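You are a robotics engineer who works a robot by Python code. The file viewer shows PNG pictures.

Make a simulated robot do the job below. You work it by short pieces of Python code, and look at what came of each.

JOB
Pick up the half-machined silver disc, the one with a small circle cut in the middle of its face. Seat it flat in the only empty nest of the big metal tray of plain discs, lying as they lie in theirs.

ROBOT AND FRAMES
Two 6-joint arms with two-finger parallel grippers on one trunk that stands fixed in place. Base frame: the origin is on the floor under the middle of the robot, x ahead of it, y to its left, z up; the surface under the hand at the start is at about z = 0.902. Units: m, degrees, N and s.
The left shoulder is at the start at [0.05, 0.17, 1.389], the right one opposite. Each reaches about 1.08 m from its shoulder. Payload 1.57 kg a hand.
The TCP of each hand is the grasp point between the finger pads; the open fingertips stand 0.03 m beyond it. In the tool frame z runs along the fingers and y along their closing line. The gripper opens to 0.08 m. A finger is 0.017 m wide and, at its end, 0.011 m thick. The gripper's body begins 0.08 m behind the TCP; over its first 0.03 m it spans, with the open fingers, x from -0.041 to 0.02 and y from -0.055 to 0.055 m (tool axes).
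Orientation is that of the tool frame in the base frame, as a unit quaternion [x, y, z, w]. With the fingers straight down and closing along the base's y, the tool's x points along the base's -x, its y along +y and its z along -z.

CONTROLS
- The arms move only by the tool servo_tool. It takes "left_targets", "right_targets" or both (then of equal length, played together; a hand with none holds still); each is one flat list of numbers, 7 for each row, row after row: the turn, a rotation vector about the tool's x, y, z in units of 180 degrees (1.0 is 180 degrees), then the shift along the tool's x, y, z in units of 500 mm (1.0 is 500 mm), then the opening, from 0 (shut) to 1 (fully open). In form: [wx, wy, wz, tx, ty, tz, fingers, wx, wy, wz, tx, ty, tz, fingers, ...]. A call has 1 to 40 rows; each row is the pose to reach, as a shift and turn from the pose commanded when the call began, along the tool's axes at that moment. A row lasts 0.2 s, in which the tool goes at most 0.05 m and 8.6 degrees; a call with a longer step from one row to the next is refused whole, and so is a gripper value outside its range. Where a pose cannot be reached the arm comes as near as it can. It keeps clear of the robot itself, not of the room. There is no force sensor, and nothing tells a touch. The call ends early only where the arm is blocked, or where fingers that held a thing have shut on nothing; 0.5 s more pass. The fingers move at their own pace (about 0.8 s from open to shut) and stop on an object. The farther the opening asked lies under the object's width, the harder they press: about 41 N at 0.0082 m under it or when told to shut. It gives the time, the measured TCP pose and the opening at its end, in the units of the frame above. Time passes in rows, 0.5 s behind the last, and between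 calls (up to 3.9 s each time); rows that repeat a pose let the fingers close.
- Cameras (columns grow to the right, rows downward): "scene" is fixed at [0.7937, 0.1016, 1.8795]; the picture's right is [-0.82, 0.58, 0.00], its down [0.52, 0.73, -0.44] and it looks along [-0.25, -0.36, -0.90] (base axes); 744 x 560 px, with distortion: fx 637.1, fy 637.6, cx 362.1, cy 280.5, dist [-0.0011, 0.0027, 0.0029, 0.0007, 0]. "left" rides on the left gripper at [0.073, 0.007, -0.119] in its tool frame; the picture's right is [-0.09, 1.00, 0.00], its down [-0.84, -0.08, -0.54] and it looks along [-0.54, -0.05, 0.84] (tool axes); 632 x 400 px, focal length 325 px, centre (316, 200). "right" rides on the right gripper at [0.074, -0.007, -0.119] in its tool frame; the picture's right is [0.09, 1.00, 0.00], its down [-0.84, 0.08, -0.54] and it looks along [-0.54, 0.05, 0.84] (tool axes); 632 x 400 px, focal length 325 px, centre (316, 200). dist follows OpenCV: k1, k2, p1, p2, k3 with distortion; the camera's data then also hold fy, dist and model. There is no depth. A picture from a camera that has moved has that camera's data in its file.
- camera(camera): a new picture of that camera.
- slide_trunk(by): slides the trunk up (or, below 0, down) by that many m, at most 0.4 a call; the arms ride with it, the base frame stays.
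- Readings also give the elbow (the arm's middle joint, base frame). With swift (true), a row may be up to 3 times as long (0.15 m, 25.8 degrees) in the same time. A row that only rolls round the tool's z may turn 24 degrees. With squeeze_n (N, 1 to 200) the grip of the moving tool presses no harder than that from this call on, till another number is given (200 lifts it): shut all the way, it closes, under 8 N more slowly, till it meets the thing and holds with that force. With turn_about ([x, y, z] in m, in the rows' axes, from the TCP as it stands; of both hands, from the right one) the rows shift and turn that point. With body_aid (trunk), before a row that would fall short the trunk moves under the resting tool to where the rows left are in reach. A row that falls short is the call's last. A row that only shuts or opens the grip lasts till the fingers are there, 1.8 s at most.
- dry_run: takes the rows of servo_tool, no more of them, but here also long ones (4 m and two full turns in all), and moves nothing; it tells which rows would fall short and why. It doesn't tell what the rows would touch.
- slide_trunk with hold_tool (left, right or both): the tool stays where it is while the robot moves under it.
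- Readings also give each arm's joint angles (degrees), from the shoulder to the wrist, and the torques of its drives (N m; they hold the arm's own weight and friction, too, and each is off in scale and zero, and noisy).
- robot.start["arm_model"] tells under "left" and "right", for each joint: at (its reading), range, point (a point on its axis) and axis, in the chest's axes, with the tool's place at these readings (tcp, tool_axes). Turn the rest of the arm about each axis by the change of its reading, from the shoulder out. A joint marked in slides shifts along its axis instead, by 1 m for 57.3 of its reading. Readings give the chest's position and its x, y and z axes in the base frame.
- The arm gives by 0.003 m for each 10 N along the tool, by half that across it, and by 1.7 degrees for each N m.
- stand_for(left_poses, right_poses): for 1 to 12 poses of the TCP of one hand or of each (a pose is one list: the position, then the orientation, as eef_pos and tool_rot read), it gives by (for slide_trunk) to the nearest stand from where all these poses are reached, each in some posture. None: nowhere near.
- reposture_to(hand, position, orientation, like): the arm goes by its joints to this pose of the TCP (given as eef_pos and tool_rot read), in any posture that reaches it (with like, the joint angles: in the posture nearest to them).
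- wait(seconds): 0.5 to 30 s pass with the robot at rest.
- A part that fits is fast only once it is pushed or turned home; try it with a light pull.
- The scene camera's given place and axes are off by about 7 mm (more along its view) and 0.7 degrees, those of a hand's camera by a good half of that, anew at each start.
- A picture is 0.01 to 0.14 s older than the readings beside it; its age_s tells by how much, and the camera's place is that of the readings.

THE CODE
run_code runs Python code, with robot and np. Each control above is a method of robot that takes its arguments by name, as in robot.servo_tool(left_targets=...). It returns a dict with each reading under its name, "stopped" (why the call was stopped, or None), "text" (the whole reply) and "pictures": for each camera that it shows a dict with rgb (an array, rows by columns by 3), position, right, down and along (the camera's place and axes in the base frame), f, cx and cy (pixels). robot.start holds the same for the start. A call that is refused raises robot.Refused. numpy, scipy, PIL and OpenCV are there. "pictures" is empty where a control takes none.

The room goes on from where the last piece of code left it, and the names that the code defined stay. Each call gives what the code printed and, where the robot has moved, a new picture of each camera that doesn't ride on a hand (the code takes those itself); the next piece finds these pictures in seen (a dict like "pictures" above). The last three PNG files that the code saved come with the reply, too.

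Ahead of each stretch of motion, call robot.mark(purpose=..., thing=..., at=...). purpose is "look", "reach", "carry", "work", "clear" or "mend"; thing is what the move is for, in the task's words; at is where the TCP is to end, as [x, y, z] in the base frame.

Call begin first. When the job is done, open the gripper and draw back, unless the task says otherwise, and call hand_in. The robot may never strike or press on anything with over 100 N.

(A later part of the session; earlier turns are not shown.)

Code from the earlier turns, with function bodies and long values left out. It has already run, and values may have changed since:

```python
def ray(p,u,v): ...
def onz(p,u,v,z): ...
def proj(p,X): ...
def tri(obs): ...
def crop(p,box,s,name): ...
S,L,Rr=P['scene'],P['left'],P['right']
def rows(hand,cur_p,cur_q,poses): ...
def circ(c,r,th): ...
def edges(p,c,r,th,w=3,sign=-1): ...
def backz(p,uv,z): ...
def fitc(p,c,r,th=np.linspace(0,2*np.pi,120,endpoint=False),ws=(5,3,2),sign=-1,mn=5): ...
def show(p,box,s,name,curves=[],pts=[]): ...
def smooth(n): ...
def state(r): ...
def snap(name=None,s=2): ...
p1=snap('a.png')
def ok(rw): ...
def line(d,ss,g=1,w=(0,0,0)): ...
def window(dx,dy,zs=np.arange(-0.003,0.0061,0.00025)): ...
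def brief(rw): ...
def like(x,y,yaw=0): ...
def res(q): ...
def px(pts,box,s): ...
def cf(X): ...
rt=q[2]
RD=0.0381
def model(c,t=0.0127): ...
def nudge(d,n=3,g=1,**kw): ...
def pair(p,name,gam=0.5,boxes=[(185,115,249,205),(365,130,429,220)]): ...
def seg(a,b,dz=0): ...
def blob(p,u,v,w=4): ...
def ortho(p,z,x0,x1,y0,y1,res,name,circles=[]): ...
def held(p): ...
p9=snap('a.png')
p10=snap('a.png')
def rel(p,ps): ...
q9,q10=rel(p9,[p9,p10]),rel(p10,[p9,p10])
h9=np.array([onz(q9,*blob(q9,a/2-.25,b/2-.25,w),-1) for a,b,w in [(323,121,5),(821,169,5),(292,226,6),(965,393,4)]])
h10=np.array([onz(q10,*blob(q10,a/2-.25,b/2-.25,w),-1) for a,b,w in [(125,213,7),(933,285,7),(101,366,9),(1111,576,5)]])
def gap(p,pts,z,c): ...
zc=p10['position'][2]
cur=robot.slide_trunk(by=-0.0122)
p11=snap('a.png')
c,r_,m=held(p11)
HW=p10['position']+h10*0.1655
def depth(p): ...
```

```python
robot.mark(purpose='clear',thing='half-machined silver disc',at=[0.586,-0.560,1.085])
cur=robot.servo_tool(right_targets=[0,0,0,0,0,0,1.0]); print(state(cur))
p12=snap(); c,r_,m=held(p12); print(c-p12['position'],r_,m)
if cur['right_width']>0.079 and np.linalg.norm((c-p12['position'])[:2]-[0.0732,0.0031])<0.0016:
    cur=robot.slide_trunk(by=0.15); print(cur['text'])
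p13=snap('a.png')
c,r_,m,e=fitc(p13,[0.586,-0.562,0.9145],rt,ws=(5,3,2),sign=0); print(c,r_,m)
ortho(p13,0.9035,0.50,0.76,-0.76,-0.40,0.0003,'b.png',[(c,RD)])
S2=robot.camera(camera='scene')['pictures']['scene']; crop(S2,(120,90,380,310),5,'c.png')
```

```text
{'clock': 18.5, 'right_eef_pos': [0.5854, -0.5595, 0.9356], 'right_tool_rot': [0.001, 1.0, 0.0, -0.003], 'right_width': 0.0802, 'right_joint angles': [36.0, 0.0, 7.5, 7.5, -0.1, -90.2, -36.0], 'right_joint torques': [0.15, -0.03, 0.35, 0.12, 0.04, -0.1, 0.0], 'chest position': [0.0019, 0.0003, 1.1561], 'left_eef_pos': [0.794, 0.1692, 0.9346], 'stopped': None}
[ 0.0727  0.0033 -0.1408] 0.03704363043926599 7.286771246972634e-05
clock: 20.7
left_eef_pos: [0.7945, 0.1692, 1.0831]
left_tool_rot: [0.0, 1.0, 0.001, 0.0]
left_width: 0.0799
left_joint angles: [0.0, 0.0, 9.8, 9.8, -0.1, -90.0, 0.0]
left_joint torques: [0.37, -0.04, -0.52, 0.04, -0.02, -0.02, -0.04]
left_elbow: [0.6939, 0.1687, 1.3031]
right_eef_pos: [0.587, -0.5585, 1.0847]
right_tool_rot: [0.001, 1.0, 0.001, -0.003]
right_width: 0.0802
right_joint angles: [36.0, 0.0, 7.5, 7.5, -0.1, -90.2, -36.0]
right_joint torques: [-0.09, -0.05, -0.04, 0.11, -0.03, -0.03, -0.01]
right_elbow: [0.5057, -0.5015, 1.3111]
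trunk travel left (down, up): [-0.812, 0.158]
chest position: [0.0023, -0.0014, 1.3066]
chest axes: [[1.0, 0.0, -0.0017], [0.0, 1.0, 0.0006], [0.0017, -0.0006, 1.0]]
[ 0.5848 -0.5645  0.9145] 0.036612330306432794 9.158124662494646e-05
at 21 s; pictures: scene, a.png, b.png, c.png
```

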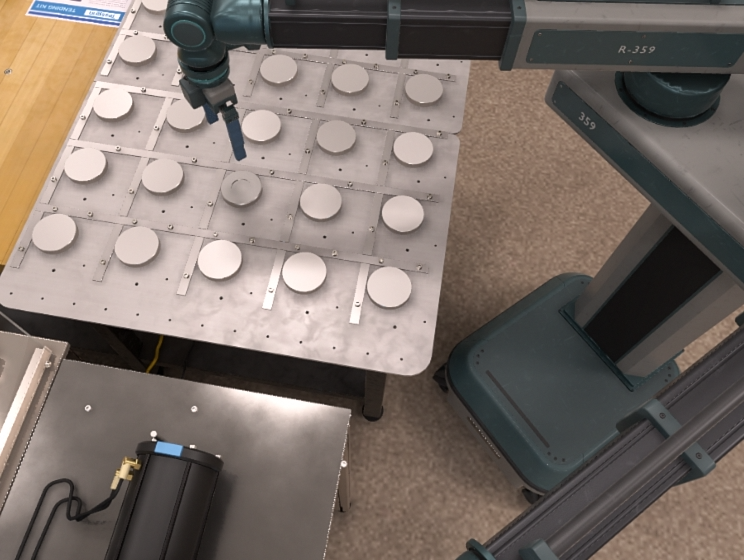

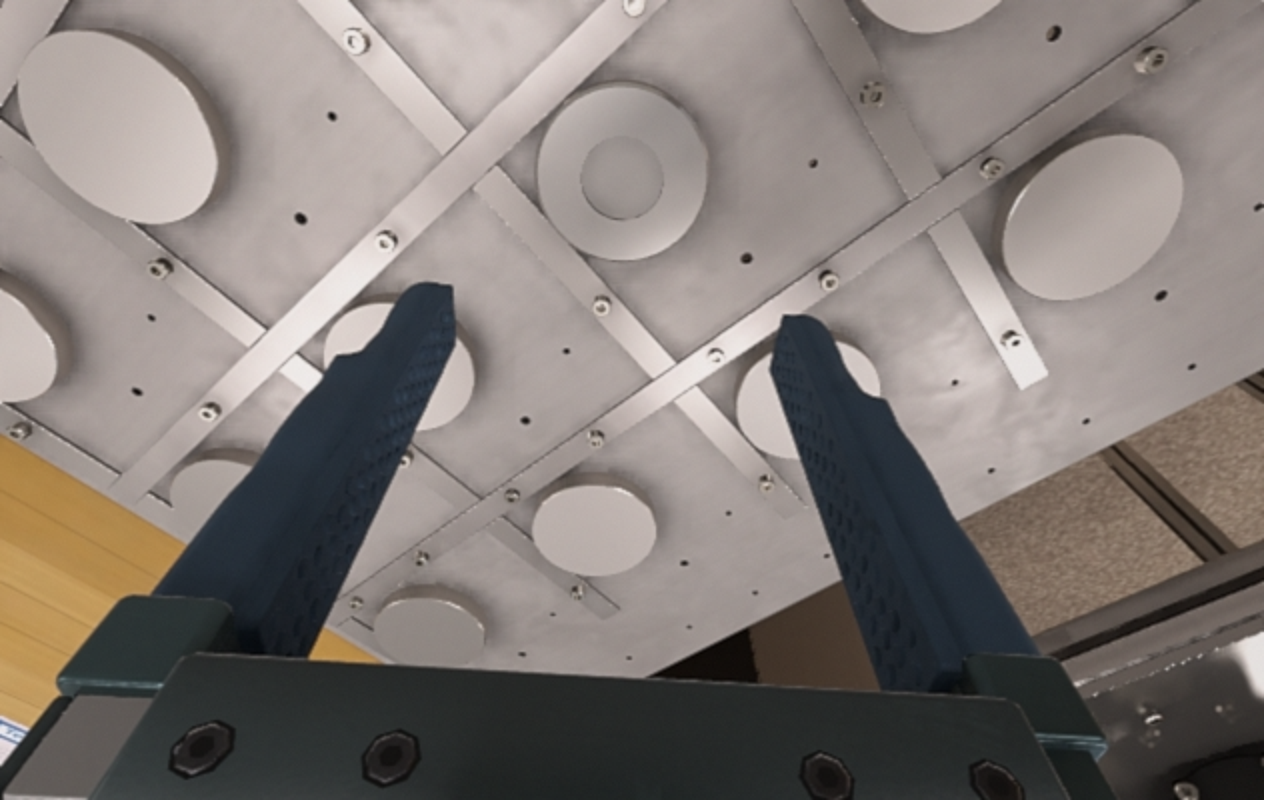

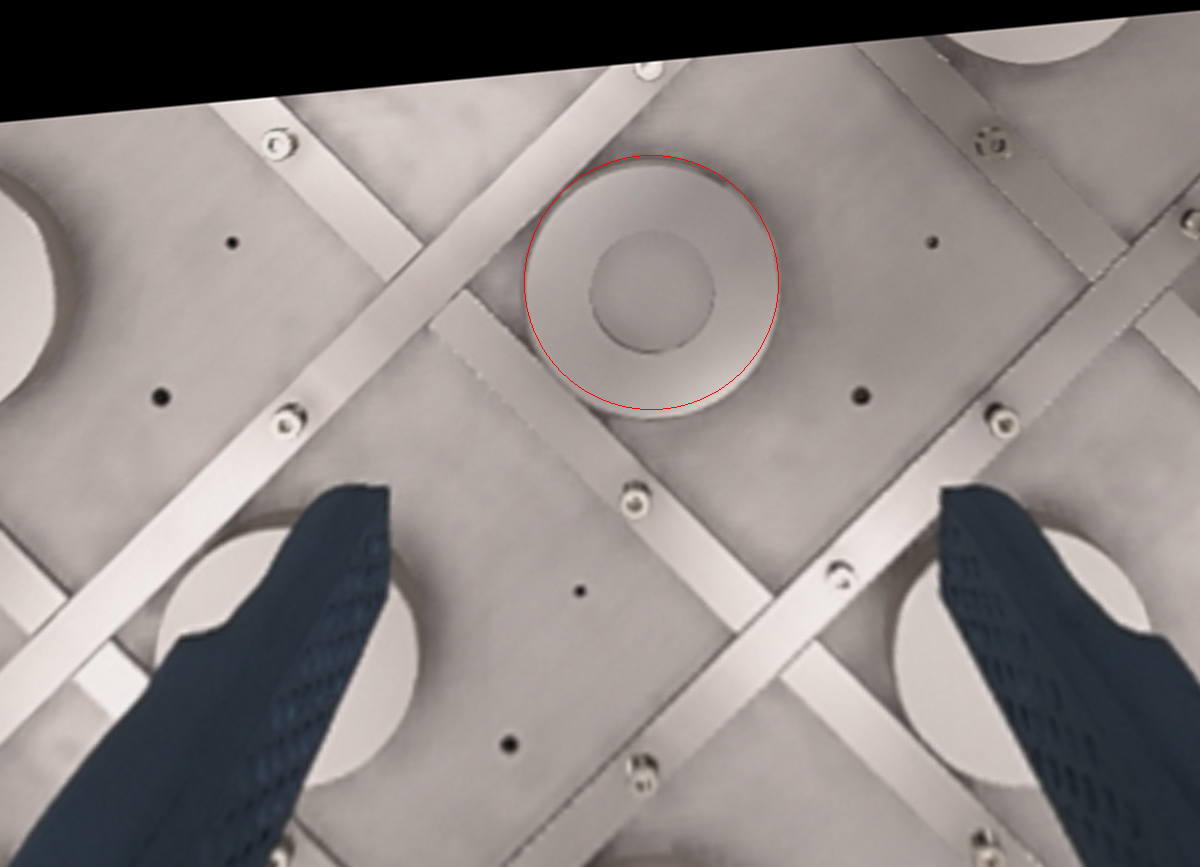

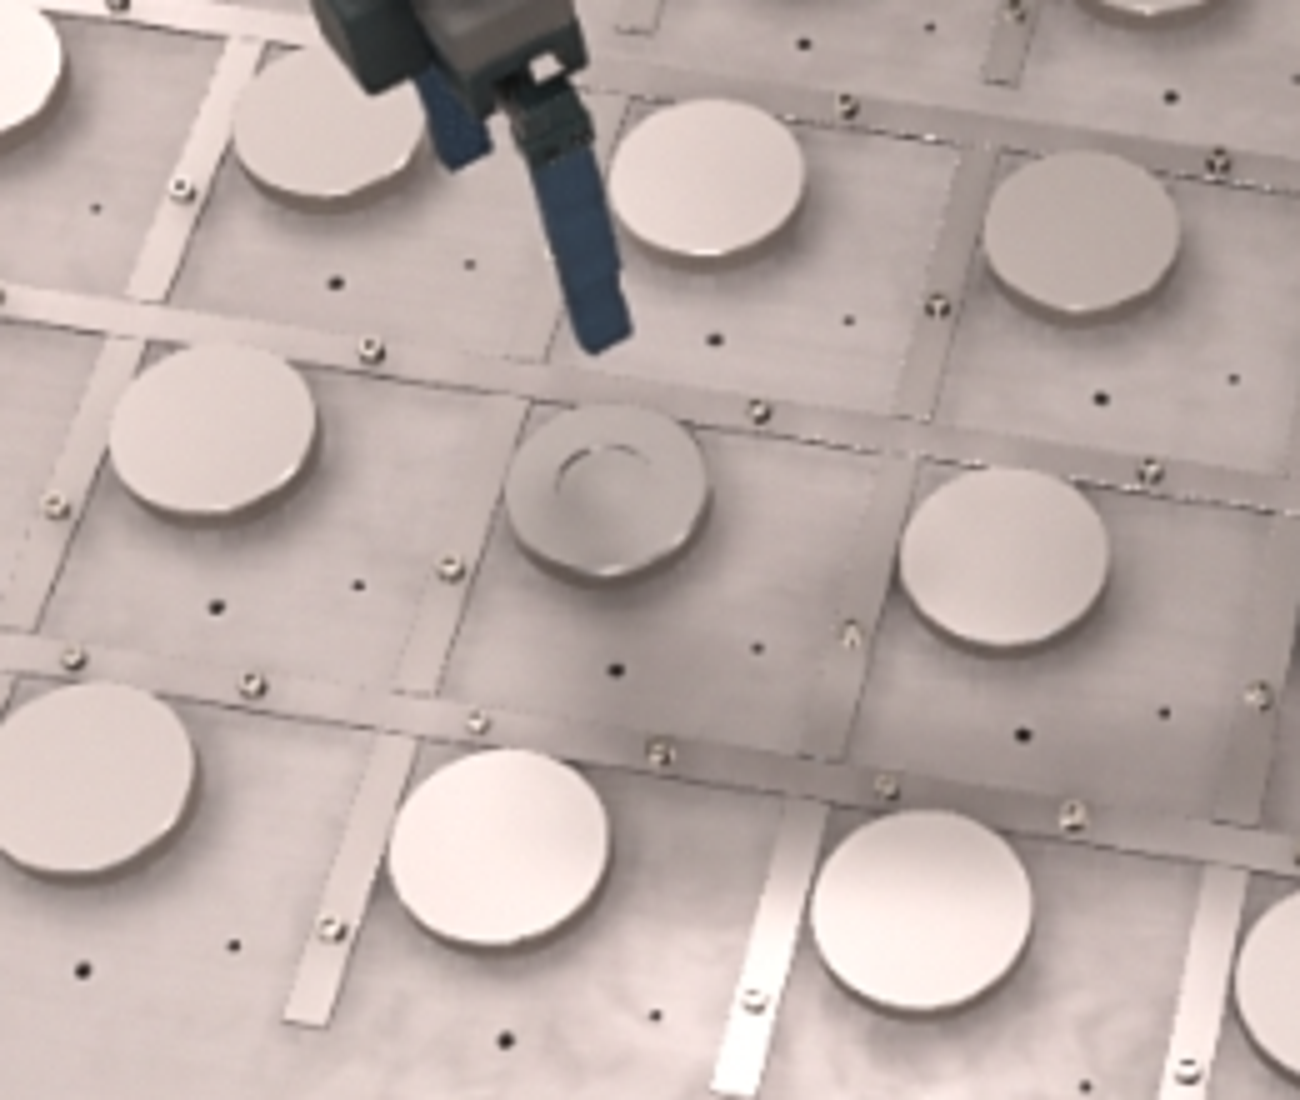

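```python
c12,_,_=held(p12); print(depth(p12))
ortho(p12,p12['position'][2]-0.1528+0.0018,0.52,0.68,-0.66,-0.49,0.00016,'a.png',[(c12,RD)])
crop(p13,(230,20,370,150),8,'b.png')
L5=robot.camera(camera='left')['pictures']['left']; crop(L5,(0,0,632,400),2,'c.png')
```

```text
[np.float64(0.15287185227900332), np.float64(0.15286264042261472), np.float64(0.15284125241551558), np.float64(0.1528364258827975)]
at 21 s; pictures: a.png, b.png, c.png
```

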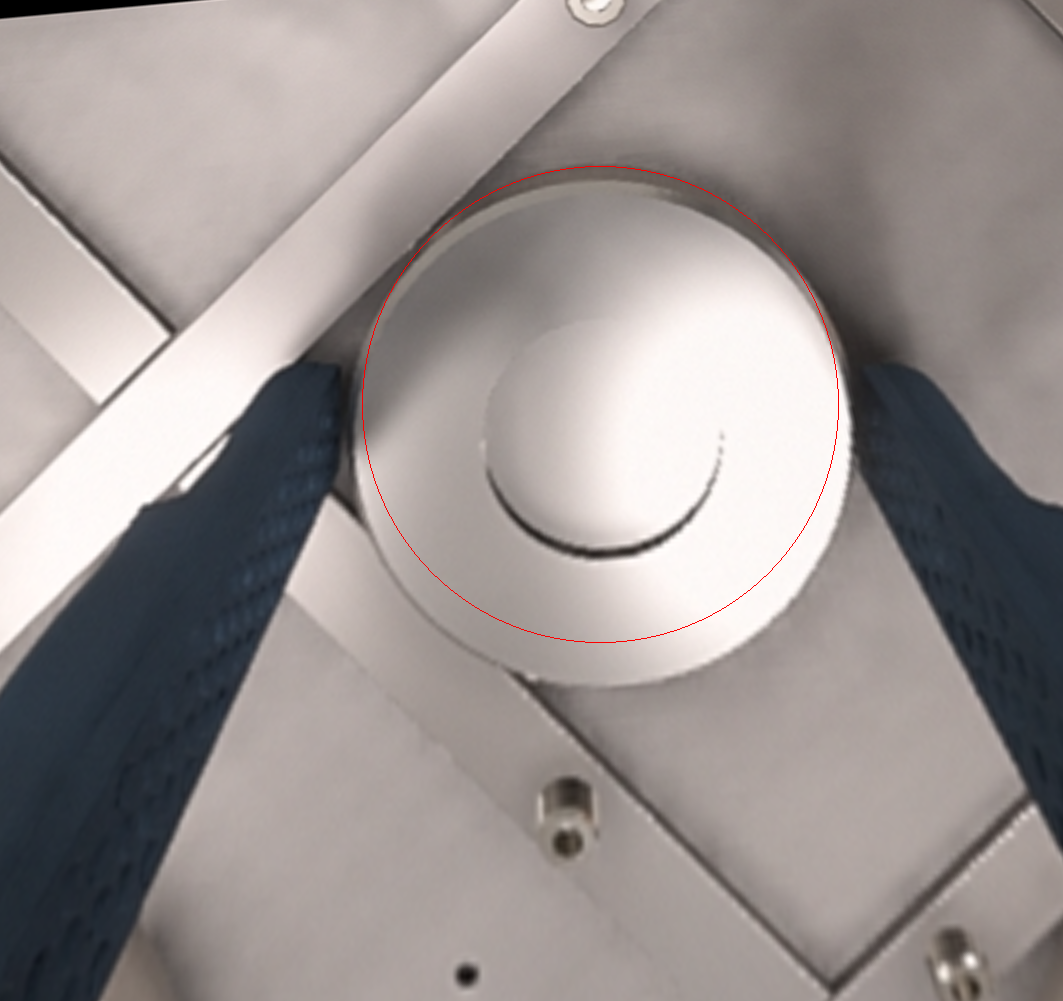

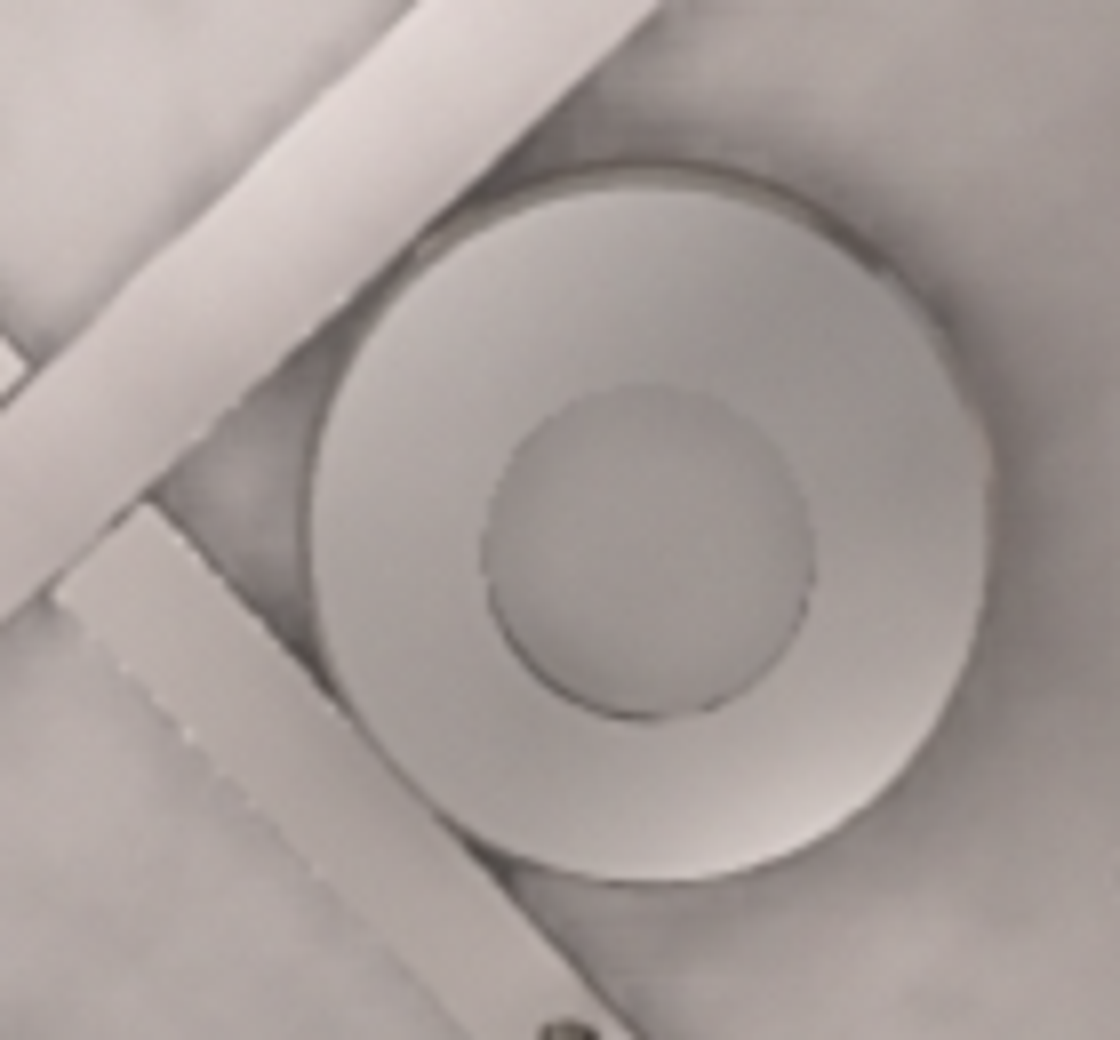

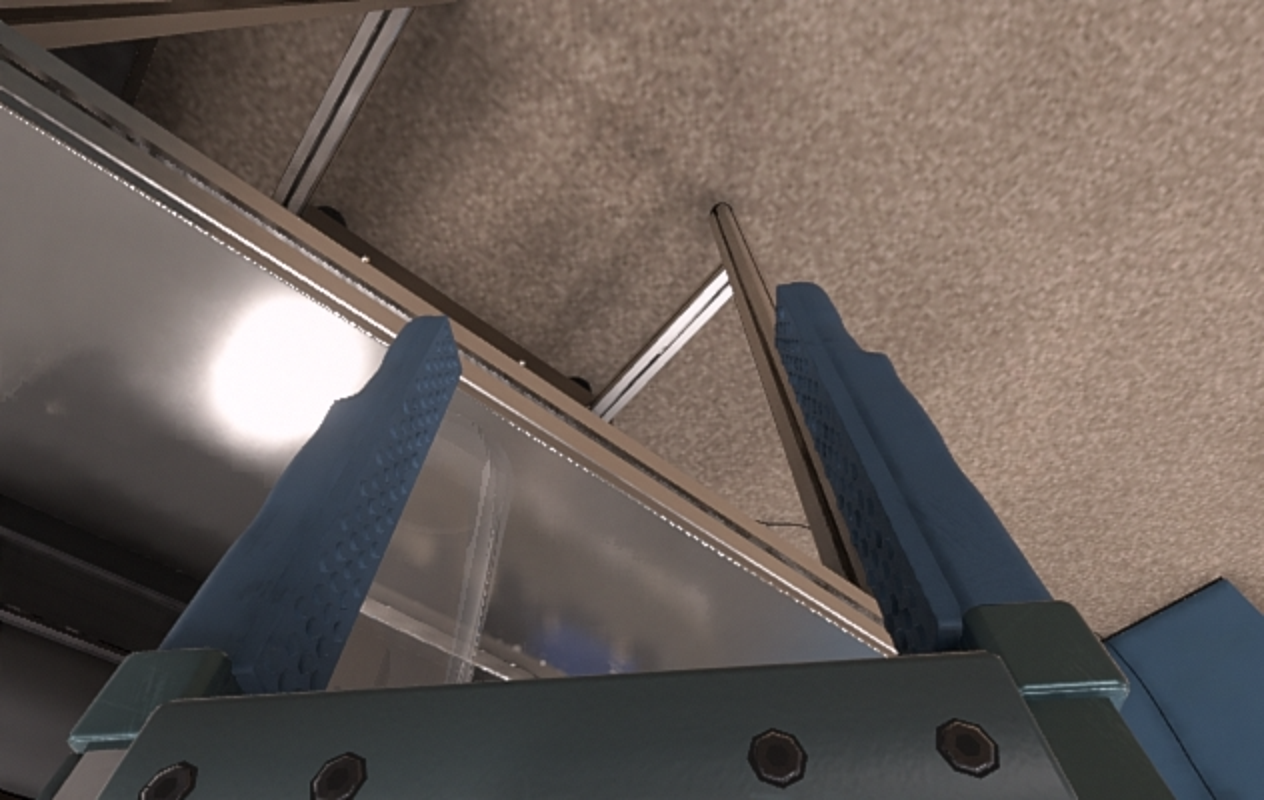

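Request:
hand_in()

```text
Handed in.
```

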